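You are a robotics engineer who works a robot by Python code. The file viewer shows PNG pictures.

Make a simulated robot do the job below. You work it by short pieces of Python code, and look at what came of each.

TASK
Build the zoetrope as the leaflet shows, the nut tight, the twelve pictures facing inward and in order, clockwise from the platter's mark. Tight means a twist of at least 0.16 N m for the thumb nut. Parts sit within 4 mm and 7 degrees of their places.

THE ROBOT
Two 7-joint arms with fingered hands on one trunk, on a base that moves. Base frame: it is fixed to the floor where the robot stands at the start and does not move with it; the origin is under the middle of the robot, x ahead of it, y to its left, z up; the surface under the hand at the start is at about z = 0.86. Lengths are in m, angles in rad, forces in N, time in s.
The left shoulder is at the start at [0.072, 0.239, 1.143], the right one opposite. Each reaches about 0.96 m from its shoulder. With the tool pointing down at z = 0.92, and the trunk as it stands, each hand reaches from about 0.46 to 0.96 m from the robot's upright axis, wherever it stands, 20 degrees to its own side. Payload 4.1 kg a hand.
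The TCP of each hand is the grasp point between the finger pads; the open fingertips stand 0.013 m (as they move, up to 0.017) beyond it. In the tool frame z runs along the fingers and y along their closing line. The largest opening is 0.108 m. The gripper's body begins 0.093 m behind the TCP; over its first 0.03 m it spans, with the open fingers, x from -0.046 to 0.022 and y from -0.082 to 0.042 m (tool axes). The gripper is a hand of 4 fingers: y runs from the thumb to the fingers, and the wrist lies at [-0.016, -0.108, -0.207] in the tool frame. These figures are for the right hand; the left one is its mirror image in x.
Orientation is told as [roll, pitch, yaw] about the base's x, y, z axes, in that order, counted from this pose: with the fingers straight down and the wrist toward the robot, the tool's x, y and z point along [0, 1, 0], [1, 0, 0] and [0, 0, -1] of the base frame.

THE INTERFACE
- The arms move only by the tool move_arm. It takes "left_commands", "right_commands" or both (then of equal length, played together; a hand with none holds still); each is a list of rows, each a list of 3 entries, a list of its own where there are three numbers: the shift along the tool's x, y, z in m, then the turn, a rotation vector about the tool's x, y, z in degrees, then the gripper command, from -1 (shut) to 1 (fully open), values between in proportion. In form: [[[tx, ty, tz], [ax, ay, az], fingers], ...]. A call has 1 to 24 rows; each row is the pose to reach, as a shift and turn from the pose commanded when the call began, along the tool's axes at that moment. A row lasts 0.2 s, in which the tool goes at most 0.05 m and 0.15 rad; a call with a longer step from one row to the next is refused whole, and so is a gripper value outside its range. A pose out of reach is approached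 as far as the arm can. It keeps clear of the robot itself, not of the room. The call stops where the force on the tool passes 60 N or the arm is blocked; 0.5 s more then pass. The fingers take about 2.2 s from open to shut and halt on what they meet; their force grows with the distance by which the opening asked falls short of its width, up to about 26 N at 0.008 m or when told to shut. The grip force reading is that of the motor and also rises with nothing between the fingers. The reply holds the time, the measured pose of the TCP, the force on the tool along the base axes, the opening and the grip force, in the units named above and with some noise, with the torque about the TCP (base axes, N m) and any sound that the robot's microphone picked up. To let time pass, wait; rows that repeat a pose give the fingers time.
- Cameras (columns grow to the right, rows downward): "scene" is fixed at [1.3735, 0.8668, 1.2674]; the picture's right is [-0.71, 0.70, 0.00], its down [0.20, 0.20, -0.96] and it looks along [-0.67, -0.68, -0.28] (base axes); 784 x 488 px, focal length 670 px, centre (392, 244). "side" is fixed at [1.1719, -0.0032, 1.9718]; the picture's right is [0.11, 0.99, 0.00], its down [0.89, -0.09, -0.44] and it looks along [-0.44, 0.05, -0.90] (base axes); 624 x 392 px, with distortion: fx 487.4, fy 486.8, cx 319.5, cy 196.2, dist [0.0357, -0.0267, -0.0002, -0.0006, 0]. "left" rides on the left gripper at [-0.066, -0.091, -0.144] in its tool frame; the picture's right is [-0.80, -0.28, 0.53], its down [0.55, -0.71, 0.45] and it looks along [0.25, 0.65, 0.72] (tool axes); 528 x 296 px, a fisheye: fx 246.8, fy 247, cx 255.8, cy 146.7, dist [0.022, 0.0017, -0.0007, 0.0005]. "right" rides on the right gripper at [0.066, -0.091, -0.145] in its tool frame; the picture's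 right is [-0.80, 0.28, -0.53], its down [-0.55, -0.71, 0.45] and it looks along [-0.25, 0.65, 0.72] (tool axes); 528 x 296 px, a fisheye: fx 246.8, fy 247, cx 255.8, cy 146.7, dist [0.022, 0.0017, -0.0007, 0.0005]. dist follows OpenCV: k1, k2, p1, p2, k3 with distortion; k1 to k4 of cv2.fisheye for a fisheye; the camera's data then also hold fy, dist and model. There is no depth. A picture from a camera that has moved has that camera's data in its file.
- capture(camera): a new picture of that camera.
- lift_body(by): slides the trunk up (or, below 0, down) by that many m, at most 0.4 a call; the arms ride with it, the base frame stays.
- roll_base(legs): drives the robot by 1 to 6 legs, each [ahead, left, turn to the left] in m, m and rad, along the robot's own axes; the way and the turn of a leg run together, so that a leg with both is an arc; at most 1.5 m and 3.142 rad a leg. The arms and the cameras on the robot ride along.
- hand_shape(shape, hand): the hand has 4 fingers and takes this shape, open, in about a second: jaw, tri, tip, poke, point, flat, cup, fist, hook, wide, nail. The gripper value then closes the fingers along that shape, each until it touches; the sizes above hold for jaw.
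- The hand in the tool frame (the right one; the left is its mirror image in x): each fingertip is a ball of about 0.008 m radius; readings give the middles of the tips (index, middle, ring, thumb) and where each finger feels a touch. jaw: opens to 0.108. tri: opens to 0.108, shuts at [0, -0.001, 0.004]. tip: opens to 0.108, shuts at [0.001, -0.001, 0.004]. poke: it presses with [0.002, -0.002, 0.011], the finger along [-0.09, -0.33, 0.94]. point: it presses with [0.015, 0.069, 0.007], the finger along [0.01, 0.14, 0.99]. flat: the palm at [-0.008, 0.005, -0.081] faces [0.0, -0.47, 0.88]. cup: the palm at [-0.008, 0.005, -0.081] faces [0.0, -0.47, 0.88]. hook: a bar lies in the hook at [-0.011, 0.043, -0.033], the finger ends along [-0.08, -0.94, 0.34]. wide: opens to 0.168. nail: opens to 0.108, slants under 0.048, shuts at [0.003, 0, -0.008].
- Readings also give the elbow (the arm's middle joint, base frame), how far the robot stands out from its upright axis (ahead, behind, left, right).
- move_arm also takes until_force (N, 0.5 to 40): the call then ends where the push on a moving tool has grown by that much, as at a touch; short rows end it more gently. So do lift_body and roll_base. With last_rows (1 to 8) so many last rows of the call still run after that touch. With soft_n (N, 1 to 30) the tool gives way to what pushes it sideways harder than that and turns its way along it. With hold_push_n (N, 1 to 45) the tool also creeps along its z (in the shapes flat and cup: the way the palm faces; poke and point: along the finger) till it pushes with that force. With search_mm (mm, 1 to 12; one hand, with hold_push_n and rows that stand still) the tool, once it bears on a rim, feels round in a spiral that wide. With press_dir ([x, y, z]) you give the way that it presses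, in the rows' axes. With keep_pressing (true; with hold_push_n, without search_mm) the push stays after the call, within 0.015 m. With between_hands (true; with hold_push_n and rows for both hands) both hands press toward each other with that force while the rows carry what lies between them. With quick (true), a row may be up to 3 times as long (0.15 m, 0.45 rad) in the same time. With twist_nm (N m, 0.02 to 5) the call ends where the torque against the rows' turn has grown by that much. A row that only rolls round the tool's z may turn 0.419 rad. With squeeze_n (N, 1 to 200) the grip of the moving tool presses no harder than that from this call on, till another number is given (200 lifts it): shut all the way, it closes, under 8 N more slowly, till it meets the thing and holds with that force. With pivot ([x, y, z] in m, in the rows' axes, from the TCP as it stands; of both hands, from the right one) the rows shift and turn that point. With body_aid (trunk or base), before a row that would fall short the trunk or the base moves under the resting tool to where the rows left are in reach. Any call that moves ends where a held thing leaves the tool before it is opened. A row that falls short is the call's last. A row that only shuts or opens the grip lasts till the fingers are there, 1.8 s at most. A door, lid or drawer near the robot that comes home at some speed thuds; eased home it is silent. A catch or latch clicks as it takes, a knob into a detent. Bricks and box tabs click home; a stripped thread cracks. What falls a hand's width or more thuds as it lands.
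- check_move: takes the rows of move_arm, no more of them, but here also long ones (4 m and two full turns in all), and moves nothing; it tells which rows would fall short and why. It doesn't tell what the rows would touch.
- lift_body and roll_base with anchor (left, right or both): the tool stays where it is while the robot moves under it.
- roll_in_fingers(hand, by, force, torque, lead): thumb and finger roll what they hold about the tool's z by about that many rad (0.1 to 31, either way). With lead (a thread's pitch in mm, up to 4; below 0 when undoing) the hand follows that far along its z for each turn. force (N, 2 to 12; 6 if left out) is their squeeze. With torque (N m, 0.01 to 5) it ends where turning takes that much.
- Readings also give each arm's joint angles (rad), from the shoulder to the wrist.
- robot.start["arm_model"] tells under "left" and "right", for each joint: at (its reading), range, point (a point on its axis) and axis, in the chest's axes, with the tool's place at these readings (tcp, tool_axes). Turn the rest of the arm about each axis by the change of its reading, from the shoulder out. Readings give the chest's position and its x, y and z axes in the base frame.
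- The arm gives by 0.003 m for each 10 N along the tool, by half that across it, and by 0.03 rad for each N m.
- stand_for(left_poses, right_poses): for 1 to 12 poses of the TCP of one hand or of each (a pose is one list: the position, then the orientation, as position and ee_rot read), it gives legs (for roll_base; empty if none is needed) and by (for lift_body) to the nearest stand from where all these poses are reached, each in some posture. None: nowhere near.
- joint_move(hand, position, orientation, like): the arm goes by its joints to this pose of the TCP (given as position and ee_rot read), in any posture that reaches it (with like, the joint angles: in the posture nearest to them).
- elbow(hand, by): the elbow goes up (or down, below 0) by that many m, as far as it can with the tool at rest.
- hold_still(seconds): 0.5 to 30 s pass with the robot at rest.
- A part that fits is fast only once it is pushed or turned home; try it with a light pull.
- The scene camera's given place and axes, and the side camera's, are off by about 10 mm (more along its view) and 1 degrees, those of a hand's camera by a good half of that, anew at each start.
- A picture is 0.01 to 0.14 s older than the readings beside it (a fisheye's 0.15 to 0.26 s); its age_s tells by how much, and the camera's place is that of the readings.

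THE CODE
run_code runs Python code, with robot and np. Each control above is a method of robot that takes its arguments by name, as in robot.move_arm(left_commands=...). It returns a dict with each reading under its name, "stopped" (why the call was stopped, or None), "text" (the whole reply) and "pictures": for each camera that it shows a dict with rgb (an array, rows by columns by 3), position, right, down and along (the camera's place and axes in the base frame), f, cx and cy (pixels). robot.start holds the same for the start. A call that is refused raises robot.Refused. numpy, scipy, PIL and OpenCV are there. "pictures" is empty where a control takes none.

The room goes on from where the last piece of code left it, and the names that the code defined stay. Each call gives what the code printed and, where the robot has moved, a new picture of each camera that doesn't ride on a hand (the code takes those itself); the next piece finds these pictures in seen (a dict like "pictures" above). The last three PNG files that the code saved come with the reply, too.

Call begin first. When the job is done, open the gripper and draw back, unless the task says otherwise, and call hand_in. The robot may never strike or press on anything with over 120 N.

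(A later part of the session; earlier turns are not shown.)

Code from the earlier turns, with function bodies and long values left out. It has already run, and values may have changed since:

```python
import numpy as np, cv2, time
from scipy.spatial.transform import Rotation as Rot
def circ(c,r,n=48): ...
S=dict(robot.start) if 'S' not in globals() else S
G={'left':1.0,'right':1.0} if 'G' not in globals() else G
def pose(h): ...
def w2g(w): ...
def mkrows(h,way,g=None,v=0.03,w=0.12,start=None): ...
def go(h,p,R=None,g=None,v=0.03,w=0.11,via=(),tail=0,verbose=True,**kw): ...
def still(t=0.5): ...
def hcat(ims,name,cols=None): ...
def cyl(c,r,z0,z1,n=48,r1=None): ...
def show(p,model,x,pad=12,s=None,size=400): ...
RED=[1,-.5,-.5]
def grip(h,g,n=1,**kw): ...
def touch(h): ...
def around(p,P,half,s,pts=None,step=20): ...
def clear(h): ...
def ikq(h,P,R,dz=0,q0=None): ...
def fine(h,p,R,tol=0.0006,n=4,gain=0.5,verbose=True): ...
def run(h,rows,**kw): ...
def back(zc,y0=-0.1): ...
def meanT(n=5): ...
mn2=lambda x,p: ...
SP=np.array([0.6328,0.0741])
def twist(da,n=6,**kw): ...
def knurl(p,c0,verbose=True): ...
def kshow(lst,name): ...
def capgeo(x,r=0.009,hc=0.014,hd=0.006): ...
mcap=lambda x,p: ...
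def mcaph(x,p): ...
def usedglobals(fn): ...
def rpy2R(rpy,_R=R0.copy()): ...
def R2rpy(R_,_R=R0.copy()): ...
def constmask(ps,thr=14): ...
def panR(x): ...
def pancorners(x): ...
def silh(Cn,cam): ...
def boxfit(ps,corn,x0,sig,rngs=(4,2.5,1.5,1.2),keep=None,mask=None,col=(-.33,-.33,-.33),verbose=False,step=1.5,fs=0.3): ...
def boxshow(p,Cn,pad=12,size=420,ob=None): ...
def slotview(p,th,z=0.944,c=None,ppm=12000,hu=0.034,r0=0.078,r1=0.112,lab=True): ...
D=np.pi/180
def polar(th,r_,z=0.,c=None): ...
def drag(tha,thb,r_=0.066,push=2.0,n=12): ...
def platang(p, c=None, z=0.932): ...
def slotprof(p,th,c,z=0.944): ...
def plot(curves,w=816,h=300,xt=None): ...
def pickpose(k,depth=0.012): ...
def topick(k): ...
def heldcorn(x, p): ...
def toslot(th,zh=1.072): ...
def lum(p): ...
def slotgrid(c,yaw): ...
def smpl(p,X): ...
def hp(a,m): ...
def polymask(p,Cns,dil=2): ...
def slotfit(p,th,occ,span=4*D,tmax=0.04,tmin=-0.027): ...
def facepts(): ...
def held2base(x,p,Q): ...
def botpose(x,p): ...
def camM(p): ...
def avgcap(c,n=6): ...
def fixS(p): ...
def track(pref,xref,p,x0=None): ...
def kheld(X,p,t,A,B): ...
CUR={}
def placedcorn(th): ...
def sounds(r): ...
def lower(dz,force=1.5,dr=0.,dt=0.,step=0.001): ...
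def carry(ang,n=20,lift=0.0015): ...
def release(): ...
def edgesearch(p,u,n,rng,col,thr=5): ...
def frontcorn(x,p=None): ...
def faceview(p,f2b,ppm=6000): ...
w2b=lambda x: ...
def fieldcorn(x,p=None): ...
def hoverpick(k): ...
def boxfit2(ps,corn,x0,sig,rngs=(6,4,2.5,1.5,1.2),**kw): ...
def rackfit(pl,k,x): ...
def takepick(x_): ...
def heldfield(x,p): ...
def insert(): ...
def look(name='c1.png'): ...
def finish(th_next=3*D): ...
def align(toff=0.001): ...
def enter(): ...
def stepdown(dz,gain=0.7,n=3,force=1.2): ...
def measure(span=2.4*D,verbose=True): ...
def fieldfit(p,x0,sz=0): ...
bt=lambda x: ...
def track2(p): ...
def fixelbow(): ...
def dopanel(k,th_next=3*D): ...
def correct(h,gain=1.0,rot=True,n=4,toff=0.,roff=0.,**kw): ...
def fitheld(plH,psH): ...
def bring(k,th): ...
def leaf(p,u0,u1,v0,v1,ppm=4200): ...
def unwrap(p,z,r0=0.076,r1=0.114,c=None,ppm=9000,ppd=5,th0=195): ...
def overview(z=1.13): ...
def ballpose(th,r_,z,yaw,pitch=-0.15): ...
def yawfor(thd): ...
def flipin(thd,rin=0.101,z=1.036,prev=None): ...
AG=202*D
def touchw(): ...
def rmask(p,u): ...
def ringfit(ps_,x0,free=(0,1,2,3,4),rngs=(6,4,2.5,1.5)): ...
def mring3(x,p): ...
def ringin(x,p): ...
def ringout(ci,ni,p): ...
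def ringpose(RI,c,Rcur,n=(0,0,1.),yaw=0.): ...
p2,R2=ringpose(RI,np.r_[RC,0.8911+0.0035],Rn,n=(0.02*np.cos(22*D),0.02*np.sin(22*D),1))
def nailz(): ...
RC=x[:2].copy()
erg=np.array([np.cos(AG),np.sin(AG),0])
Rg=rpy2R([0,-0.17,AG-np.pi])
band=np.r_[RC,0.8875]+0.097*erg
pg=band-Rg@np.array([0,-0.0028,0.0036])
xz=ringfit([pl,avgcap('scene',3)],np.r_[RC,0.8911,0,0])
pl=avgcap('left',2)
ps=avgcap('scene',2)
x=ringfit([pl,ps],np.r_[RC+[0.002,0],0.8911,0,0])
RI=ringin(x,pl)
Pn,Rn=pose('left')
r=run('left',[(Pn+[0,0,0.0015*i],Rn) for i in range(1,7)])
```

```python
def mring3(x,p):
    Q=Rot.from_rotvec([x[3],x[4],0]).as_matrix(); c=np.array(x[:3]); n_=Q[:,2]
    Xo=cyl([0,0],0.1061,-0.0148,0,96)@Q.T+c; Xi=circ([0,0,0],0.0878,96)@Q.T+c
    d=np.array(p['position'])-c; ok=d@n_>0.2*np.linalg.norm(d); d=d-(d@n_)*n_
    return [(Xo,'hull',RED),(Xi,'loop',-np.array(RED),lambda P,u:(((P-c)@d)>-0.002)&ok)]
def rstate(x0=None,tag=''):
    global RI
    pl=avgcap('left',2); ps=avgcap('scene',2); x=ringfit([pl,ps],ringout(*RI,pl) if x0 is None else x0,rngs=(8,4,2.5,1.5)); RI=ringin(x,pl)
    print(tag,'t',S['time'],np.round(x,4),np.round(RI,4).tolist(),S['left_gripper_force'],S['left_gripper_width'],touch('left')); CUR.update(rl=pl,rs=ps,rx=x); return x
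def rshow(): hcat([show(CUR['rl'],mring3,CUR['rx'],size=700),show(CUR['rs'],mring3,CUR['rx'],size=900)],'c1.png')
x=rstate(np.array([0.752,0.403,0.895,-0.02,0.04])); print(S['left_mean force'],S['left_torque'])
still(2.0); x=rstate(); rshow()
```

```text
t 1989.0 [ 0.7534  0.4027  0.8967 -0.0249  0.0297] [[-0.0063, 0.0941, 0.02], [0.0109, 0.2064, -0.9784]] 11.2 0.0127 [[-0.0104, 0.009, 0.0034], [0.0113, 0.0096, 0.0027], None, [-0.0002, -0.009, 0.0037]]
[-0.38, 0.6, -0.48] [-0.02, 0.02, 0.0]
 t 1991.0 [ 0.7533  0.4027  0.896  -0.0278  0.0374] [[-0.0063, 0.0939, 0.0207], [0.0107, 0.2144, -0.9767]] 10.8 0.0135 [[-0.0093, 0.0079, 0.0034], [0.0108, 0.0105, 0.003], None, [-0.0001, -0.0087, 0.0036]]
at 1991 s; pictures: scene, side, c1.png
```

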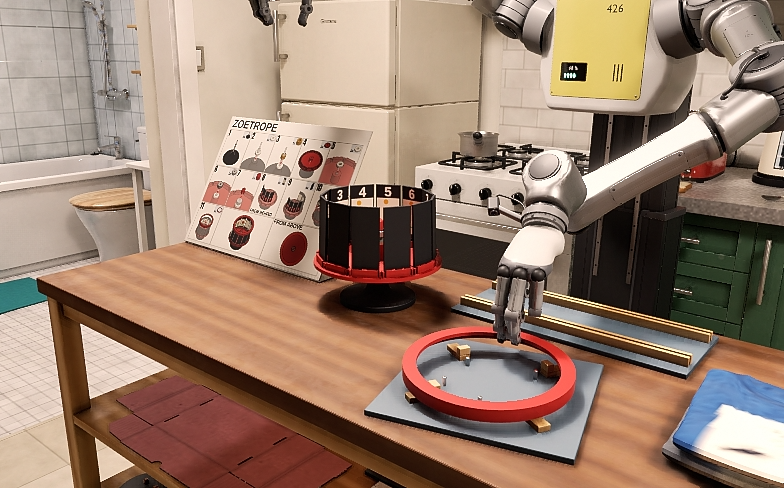

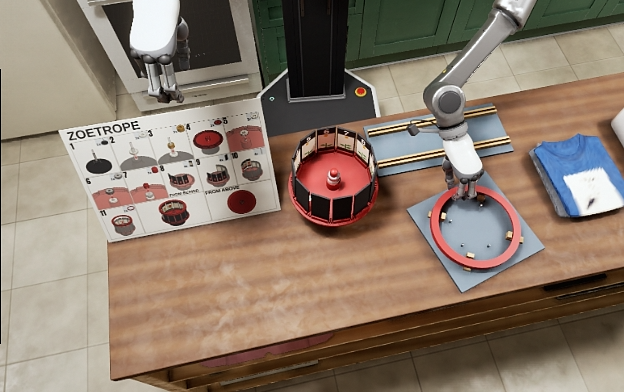

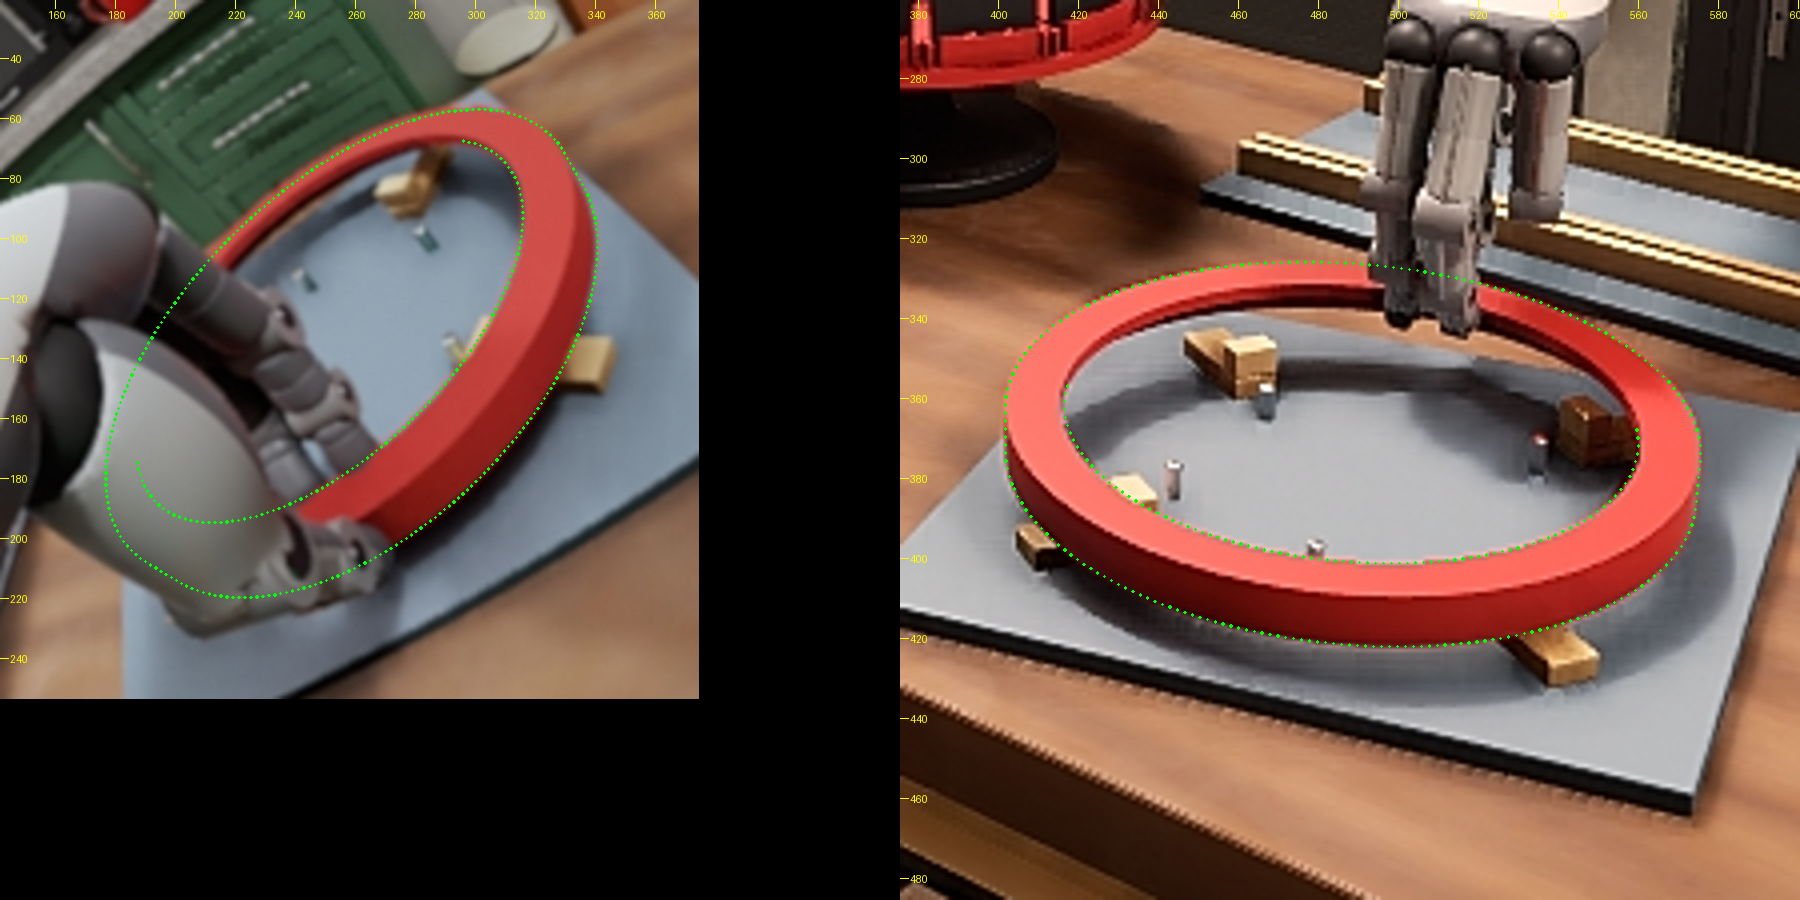

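```python
Pn,Rn=pose('left'); r=run('left',[(Pn+[0,0,0.002*i],Rn) for i in range(1,5)],squeeze_n=13)
for i in range(4):
    still(1.0 if i==0 else 4.0); x=rstate()
rshow()
```

```text
t 1993.3 [ 0.7532  0.4029  0.9051 -0.0315  0.0245] [[-0.005, 0.0951, 0.0205], [0.0189, 0.2041, -0.9788]] 13.1 0.0125 [[-0.0103, 0.008, 0.0034], [0.0109, 0.0106, 0.0021], None, [0.0006, -0.0091, 0.0044]]
 t 1997.3 [ 0.7533  0.4024  0.9054 -0.0326  0.0212] [[-0.0057, 0.095, 0.0201], [0.0213, 0.2015, -0.9793]] 13.0 0.0126 [[-0.0099, 0.0072, 0.0036], [0.011, 0.0102, 0.0032], None, [-0.0004, -0.009, 0.0046]]
 t 2001.3 [ 0.7534  0.4022  0.9056 -0.0324  0.0186] [[-0.0058, 0.095, 0.02], [0.0221, 0.1991, -0.9797]] 13.3 0.0126 [[-0.0105, 0.0084, 0.0028], [0.0111, 0.0097, 0.0033], None, [0.0003, -0.0091, 0.004]]
 t 2005.3 [ 0.7534  0.4021  0.9051 -0.0351  0.0238] [[-0.0059, 0.0949, 0.0204], [0.0226, 0.2048, -0.9786]] 13.3 0.0128 [[-0.0095, 0.0078, 0.0028], [0.0108, 0.0097, 0.0026], None, [0.0, -0.0095, 0.0037]]
at 2005 s; pictures: scene, side, c1.png
```

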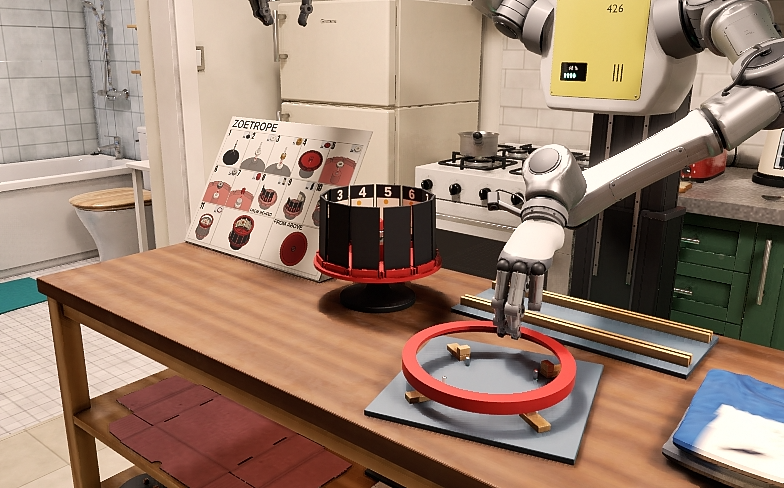

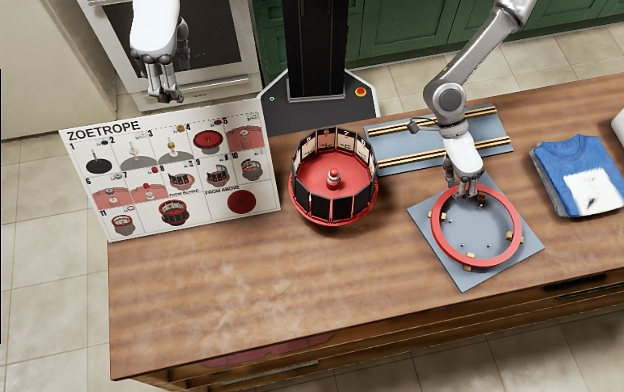

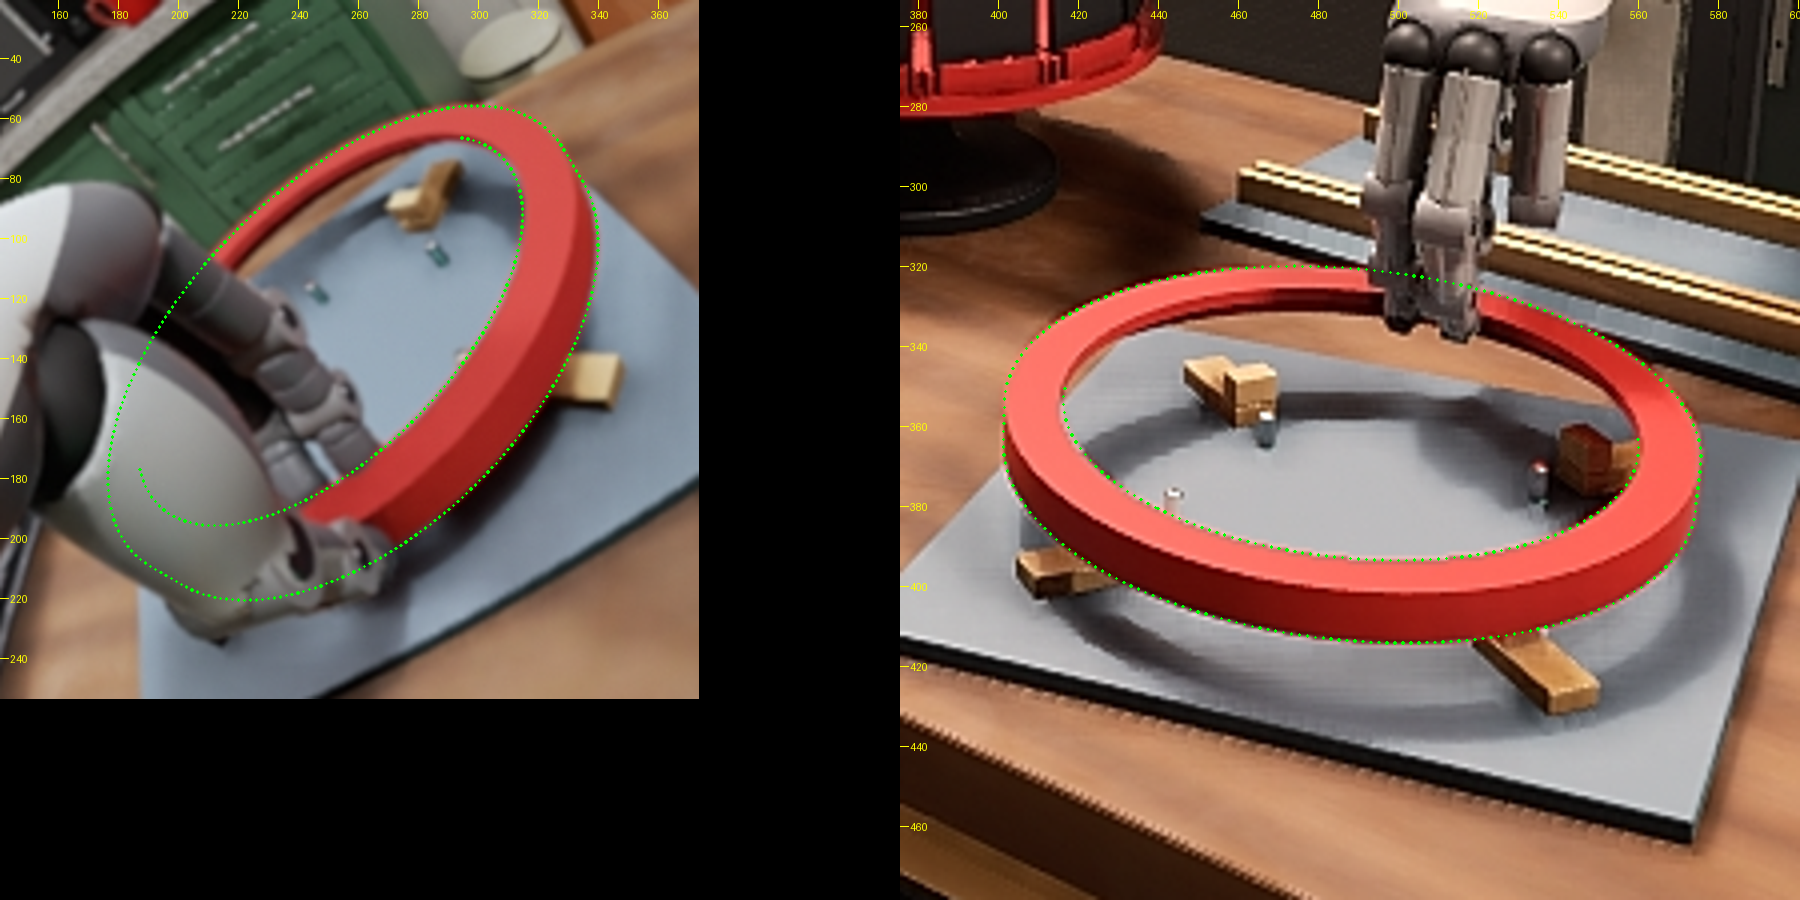

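```python
def balldepth():
    t=np.array(S['left_fingertips'])[[0,1,3]]; return np.round((t-RI[0])@RI[1]*1e3,1)
print(S['left_fingertips'],balldepth())
Pn,Rn=pose('left'); RC=np.array([0.7495,0.4065])
p2,R2=ringpose(RI,np.r_[RC,0.8911+0.004],Rn); run('left',mkrows('left',[(p2,R2)],v=0.0015,w=0.01))
p2,R2=ringpose(RI,np.r_[RC,0.8911-0.001],Rn); r=run('left',mkrows('left',[(p2,R2)],v=0.001,w=0.01),until_force=1.2); print(r['stopped'],pose('left')[0])
grip('left',w2g(0.030),2); still(0.5)
x=rstate(np.r_[RC,0.8911,0,0]); print(balldepth())
RC=x[:2].copy(); Rg=rpy2R([0,-0.18,AG-np.pi]); band=np.r_[RC,x[2]-0.0054]+0.097*erg; pg=band-Rg@np.array([0,-0.0005,0.0036]); print(pg)
fine('left',pg,Rg,n=3)
grip('left',-1,2,squeeze_n=7); still(0.5); x=rstate(np.r_[RC,0.8911,0,0]); print(balldepth(),touchw())
```

```text
[[-0.0077, 0.013, 0.0046], [0.0092, 0.0146, 0.0038], [0.0273, -0.0053, -0.0697], [-0.0003, -0.0137, 0.0025]] [-1.3  0.2 -4.6]
None [0.657  0.3742 0.8901]
 t 2011.8 [ 0.7507  0.4051  0.8911 -0.0014  0.0018] [[-0.0069, 0.0965, 0.019], [0.0232, 0.2096, -0.9775]] 0.2 0.0304 None
[-0.9 -1.1 -9.2]
[0.6606 0.3687 0.8893]
fine left [-1.6  0.8  1.5] rot 0.003 n 2 t 2015.4
 t 2017.8 [ 0.7495  0.4047  0.8907 -0.001   0.0036] [[-0.0015, 0.0952, 0.0172], [0.0025, 0.1817, -0.9834]] 7.2 0.0141 [[-0.01, 0.0074, 0.0029], [0.0111, 0.0064, 0.0033], None, [-0.0004, -0.0093, 0.0046]]
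[-2.2 -1.9 -6.6] ([[0.6703, 0.3634, 0.8891], [0.6615, 0.3826, 0.8886], None, [0.6517, 0.3662, 0.8845]], array([0.8888, 0.889 , 0.8845]))
at 2018 s; pictures: scene, side
```

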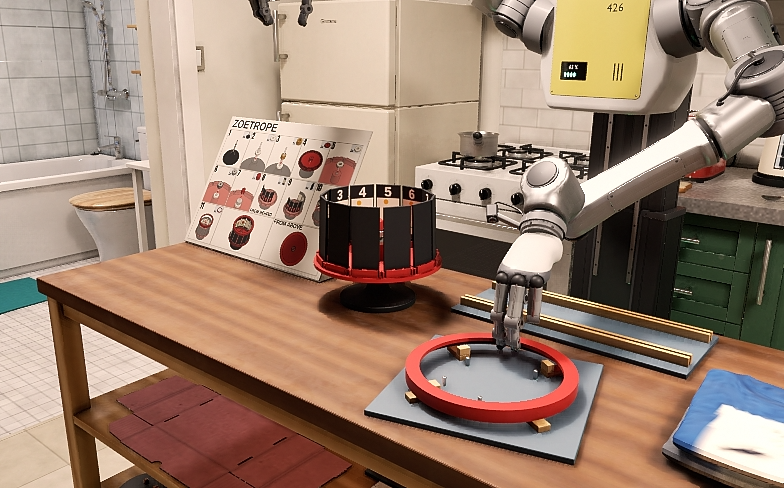

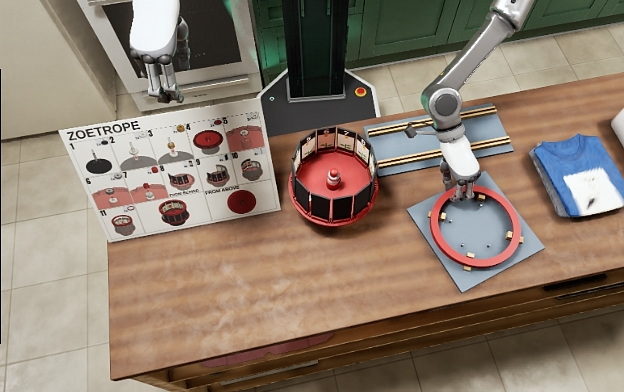

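```python
grip('left',-1,3,squeeze_n=12); Pn,Rn=pose('left'); r=run('left',[(Pn+[0,0,0.002*i],Rn) for i in range(1,9)])
for i in range(4):
    still(0.5 if i==0 else 4.0); x=rstate(); print('   depth',balldepth())
rshow()
```

```text
t 2021.5 [ 0.7496  0.405   0.9027 -0.0323  0.0349] [[-0.0003, 0.0949, 0.0202], [0.0197, 0.2215, -0.9749]] 12.7 0.0131 [[-0.0107, 0.0087, 0.003], [0.0119, 0.0068, 0.0034], None, [-0.0008, -0.0101, 0.0042]]
   depth [-2.4 -2.7 -7.9]
 t 2025.5 [ 0.7498  0.404   0.903  -0.0258  0.0335] [[-0.0013, 0.0949, 0.0198], [0.0143, 0.218, -0.9759]] 12.4 0.013 [[-0.0101, 0.0068, 0.0033], [0.0097, 0.0069, 0.0031], None, [0.0002, -0.0097, 0.0044]]
   depth [-2.4 -2.8 -7.9]
 t 2029.5 [ 0.7493  0.4055  0.9028 -0.0119  0.0378] [[0.0004, 0.095, 0.02], [-0.0003, 0.2168, -0.9762]] 11.8 0.012 [[-0.0092, 0.0084, 0.0035], [0.0101, 0.0055, 0.0029], None, [-0.0004, -0.0094, 0.0042]]
   depth [-2.6 -2.6 -7.5]
 t 2033.5 [ 0.7492  0.4055  0.9027 -0.0115  0.0392] [[0.0004, 0.0948, 0.0201], [-0.0011, 0.2179, -0.976]] 12.2 0.012 [[-0.0097, 0.0078, 0.0039], [0.0102, 0.0054, 0.0029], None, [0.0006, -0.0104, 0.0037]]
   depth [-2.6 -2.6 -7.5]
at 2034 s; pictures: scene, side, c1.png
```

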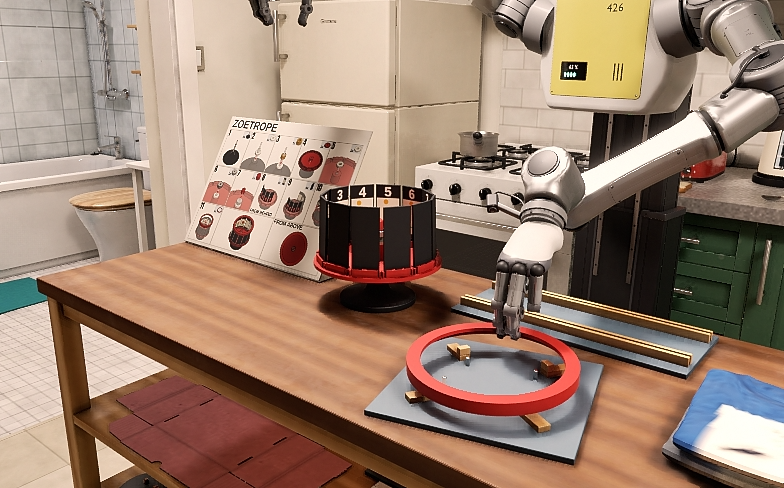

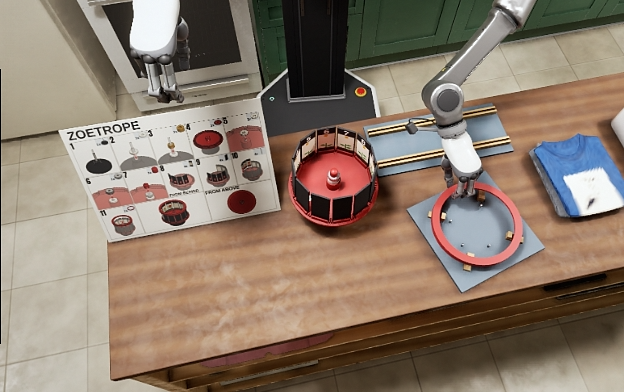

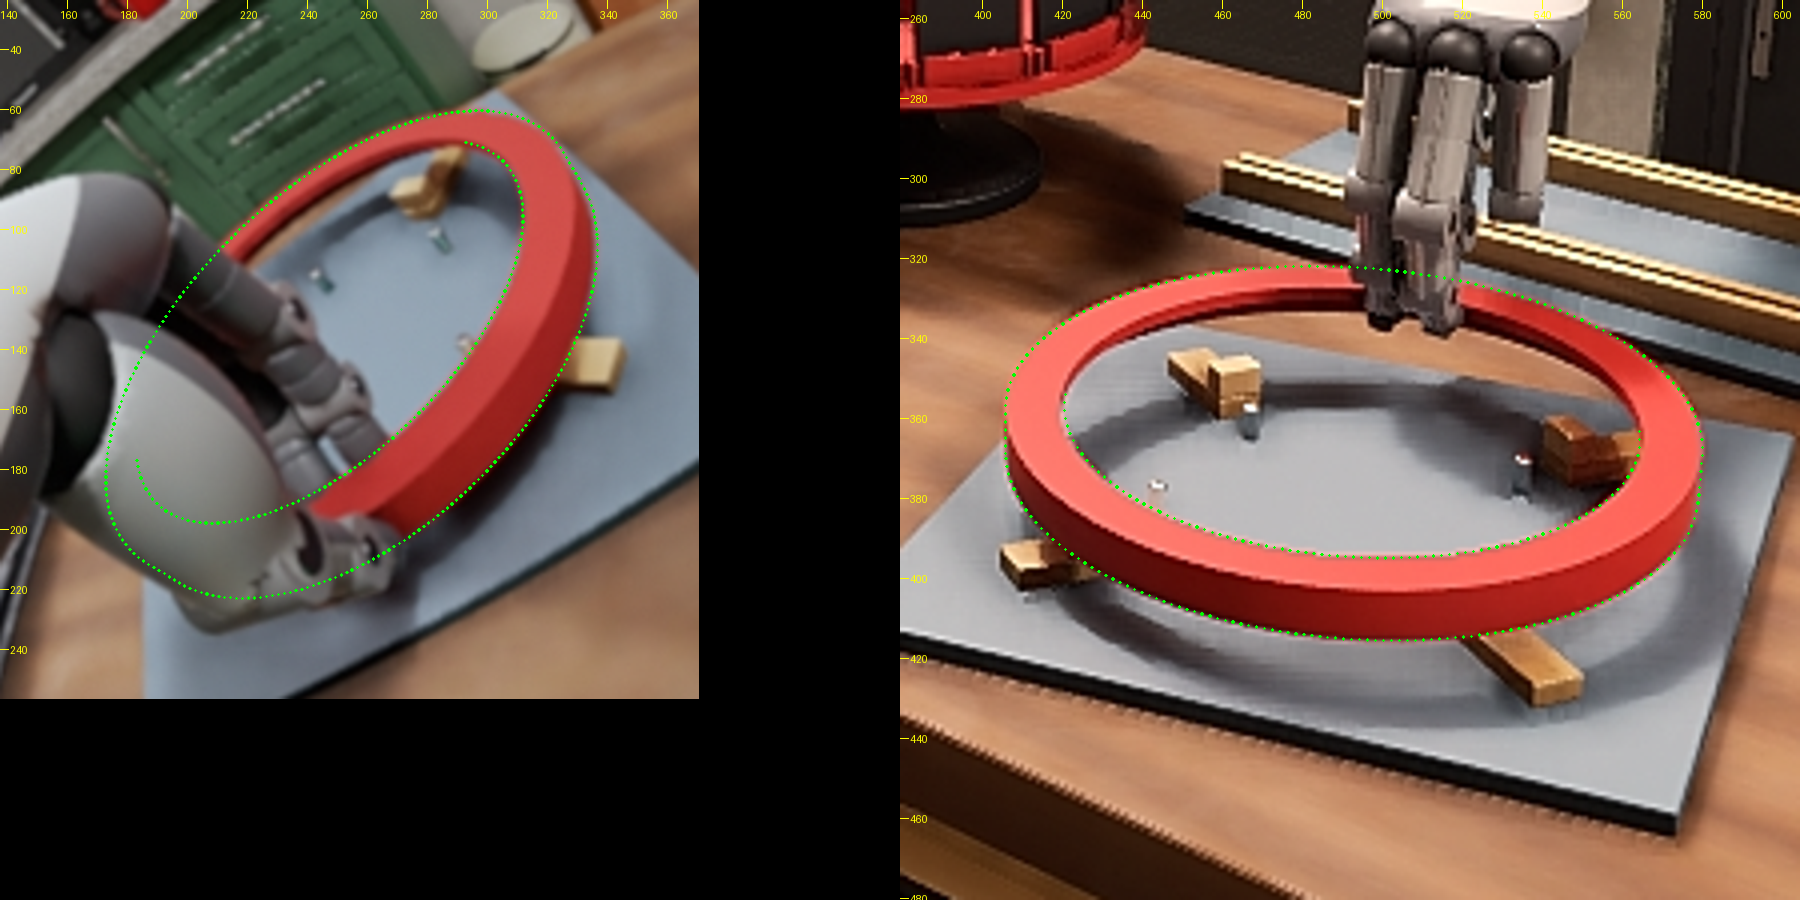

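```python
Pn,Rn=pose('left')
pa_,Ra_=ringpose(RI,np.r_[0.745,0.40,1.09],Rn)
pb_,Rb_=ringpose(RI,np.r_[SP,1.09],Rn,yaw=(-25-22)*D)
pc_,Rc_=ringpose(RI,np.r_[SP,1.075],Rn,yaw=(-25-22)*D)
print(pb_,R2rpy(Rb_),ikq('left',pb_,Rb_))
def smooth(p0,R0_,p1,R1,n):
    rv=Rot.from_matrix(R0_.T@R1).as_rotvec(); s_=np.linspace(0,1,n+1)[1:]; s_=s_*s_*(3-2*s_)
    return [(p0+(p1-p0)*s,R0_@Rot.from_rotvec(rv*s).as_matrix()) for s in s_]
r=run('left',smooth(Pn,Rn,pa_,Ra_,16)); print(r['stopped'],touch('left'),S['left_gripper_force'])
Pn,Rn=pose('left'); r=run('left',smooth(Pn,Rn,pb_,Rb_,24)); print(r['stopped'],touch('left'),S['left_joint angles'],clear('left'))
still(0.5); x=rstate(); print(balldepth()); rshow()
```

```text
[0.5447 0.1146 1.089 ] [-0.0011 -0.2196 -0.4345] (array([ 1.34,  0.84, -1.61,  2.06,  0.39, -1.  ,  1.55]), 0.0)
None [[-0.0094, 0.0088, 0.0024], [0.0102, 0.0055, 0.0032], None, [0.0002, -0.0102, 0.0034]] 11.5
None [[-0.0094, 0.0074, 0.0025], [0.0097, 0.0067, 0.0026], None, [0.0011, -0.0106, 0.004]] [1.312, 0.826, -1.555, 2.051, 0.436, -1.014, 1.492] [0.64  0.643 0.323 0.317 0.278]
 t 2043.8 [0.6326 0.0755 1.0878 0.0009 0.0106] [[0.0016, 0.0939, 0.0235], [0.0046, 0.227, -0.9739]] 12.5 0.012 [[-0.0095, 0.0081, 0.0025], [0.0105, 0.0055, 0.0026], None, [0.001, -0.01, 0.005]]
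[ 0.1  1.  -5.1]
at 2044 s; pictures: scene, side, c1.png
```

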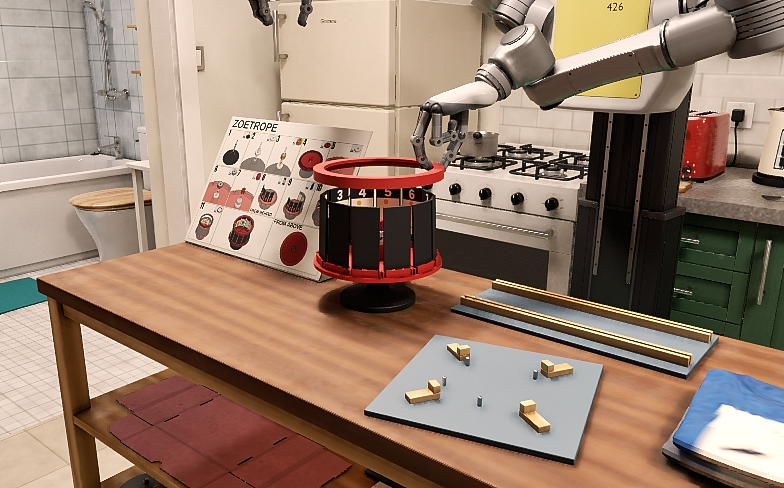

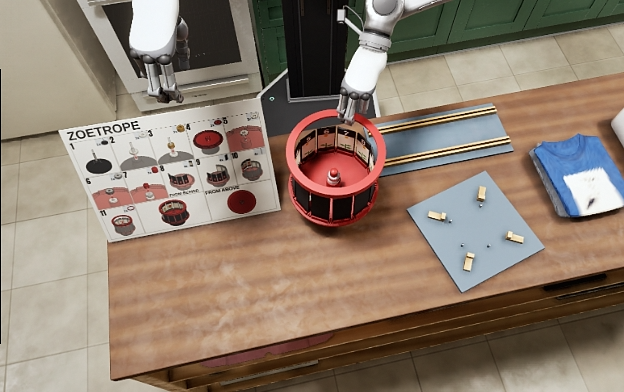

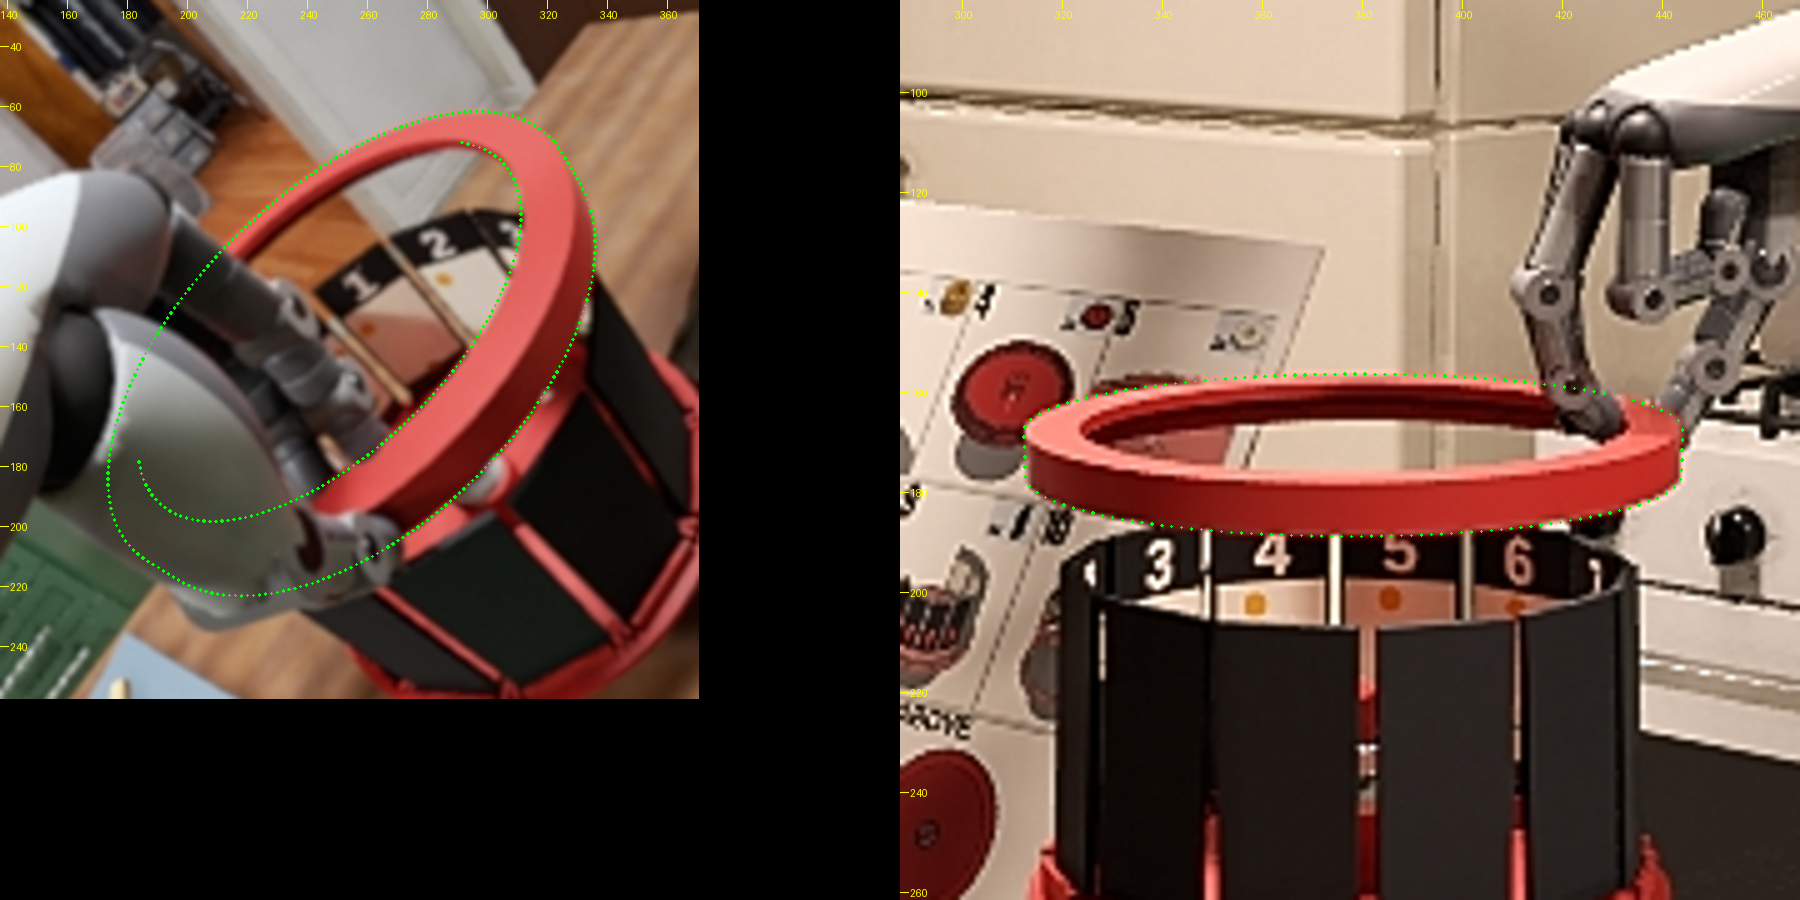

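```python
import inspect
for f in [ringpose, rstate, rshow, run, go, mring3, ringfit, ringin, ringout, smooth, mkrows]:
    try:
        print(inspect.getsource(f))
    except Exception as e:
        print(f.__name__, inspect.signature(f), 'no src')
print(RI)
print(pose('left'))
```

```text
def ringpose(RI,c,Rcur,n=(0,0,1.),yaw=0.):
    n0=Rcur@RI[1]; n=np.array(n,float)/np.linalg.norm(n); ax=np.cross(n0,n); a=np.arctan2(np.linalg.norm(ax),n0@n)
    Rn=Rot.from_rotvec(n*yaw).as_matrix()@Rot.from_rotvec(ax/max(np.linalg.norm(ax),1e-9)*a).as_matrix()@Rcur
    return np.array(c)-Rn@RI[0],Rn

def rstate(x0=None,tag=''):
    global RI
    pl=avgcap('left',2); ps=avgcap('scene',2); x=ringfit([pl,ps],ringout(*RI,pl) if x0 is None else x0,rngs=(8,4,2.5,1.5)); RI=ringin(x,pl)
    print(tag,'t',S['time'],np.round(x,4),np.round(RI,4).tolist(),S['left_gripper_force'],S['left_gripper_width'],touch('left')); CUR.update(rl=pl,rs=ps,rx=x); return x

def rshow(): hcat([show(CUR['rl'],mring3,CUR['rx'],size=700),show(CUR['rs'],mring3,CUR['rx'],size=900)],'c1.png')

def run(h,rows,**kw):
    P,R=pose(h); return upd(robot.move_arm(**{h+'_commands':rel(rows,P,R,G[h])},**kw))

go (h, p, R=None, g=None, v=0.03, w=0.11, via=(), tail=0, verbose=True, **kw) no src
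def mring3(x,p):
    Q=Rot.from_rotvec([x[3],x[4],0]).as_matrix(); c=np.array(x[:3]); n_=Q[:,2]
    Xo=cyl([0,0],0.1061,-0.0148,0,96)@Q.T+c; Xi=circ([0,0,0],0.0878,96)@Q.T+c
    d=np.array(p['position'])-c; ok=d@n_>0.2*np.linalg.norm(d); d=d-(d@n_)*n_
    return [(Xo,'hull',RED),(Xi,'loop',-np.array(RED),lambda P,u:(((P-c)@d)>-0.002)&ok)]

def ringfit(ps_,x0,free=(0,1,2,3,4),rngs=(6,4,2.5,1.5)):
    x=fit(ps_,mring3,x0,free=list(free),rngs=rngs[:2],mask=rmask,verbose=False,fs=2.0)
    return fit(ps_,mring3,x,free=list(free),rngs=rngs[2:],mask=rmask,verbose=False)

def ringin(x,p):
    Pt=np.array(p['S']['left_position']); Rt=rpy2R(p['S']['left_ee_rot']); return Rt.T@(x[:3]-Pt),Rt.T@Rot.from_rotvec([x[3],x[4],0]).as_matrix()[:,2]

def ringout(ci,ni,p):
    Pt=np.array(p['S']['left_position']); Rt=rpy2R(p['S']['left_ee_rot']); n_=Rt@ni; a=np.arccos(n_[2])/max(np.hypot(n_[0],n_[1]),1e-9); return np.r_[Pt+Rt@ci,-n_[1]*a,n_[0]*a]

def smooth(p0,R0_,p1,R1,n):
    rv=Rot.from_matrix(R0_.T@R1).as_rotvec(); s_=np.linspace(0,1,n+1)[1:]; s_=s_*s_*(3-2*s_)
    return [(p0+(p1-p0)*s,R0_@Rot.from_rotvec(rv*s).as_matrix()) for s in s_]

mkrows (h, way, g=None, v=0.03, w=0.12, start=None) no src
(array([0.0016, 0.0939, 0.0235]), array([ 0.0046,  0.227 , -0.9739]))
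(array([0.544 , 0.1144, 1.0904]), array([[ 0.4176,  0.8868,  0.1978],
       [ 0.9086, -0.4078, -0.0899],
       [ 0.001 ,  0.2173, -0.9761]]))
at 2044 s; pictures: none, as the robot has not moved
```

```python
x=rstate(tag='hover')
rshow()
print(S['left_force'] if 'left_force' in S else [k for k in S])
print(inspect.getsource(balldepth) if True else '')
```

```text
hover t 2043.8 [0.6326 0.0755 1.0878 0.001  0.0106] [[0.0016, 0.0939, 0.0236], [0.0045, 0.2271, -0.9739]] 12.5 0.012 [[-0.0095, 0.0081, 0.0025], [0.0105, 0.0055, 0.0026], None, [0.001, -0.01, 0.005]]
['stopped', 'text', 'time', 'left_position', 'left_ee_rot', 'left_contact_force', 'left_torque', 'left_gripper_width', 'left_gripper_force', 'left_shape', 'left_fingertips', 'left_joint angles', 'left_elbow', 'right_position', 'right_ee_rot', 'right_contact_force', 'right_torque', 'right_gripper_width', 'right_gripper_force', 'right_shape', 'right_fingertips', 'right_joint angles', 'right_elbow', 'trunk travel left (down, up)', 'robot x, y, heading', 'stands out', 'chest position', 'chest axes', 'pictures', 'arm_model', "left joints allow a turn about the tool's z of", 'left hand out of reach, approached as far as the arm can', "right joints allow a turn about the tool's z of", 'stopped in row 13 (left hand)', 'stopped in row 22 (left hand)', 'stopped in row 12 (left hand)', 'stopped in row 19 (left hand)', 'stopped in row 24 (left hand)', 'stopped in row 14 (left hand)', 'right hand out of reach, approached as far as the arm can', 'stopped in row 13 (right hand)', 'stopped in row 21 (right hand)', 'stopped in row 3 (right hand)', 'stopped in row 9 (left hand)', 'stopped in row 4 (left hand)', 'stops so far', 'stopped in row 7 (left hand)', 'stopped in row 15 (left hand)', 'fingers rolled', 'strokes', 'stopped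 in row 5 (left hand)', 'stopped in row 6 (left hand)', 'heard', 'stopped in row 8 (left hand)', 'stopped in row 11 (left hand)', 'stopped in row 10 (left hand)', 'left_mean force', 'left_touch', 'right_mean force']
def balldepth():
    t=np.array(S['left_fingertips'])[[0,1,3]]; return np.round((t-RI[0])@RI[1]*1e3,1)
at 2044 s; pictures: c1.png
```

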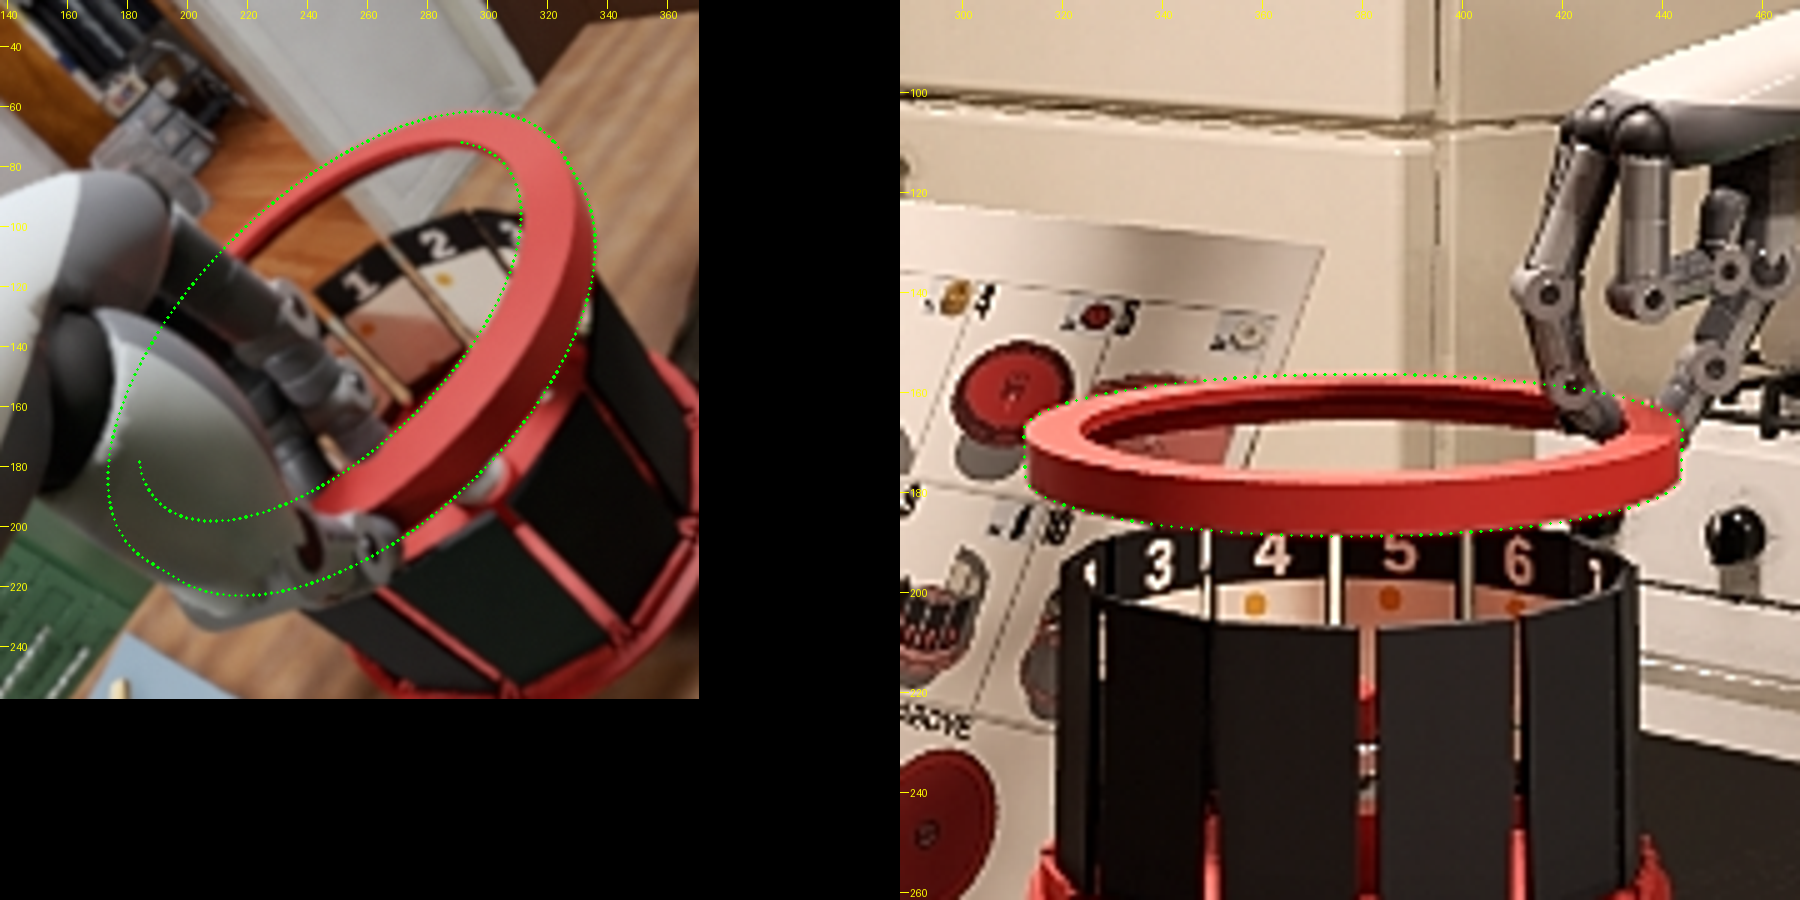

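```python
print(balldepth())
P,R=pose('left')
u=np.array([np.cos(np.radians(335)),np.sin(np.radians(335))])
c=np.r_[np.array(SP[:2])+0.002*u,1.063]
p1,R1=ringpose(RI,c,R)
print(P,p1,R2rpy(R1))
r=run('left',smooth(P,R,p1,R1,8)+[(p1,R1)],until_force=2.0)
print(r['stopped'],S['left_contact_force'],sounds(r))
x=rstate(tag='low1'); rshow()
```

```text
[ 0.1  1.  -5.1]
[0.544  0.1144 1.0904] [0.546  0.1122 1.0646] [ 0.0046 -0.2291 -0.4318]
None [-0.1, -0.2, -0.7] []
low1 t 2046.1 [ 0.6326  0.0736  1.062   0.0011 -0.0013] [[-0.0006, 0.0937, 0.0234], [0.0043, 0.2234, -0.9747]] 11.8 0.012 [[-0.0097, 0.0082, 0.0032], [0.01, 0.0057, 0.0029], None, [0.0009, -0.0103, 0.0037]]
at 2046 s; pictures: scene, side, c1.png
```

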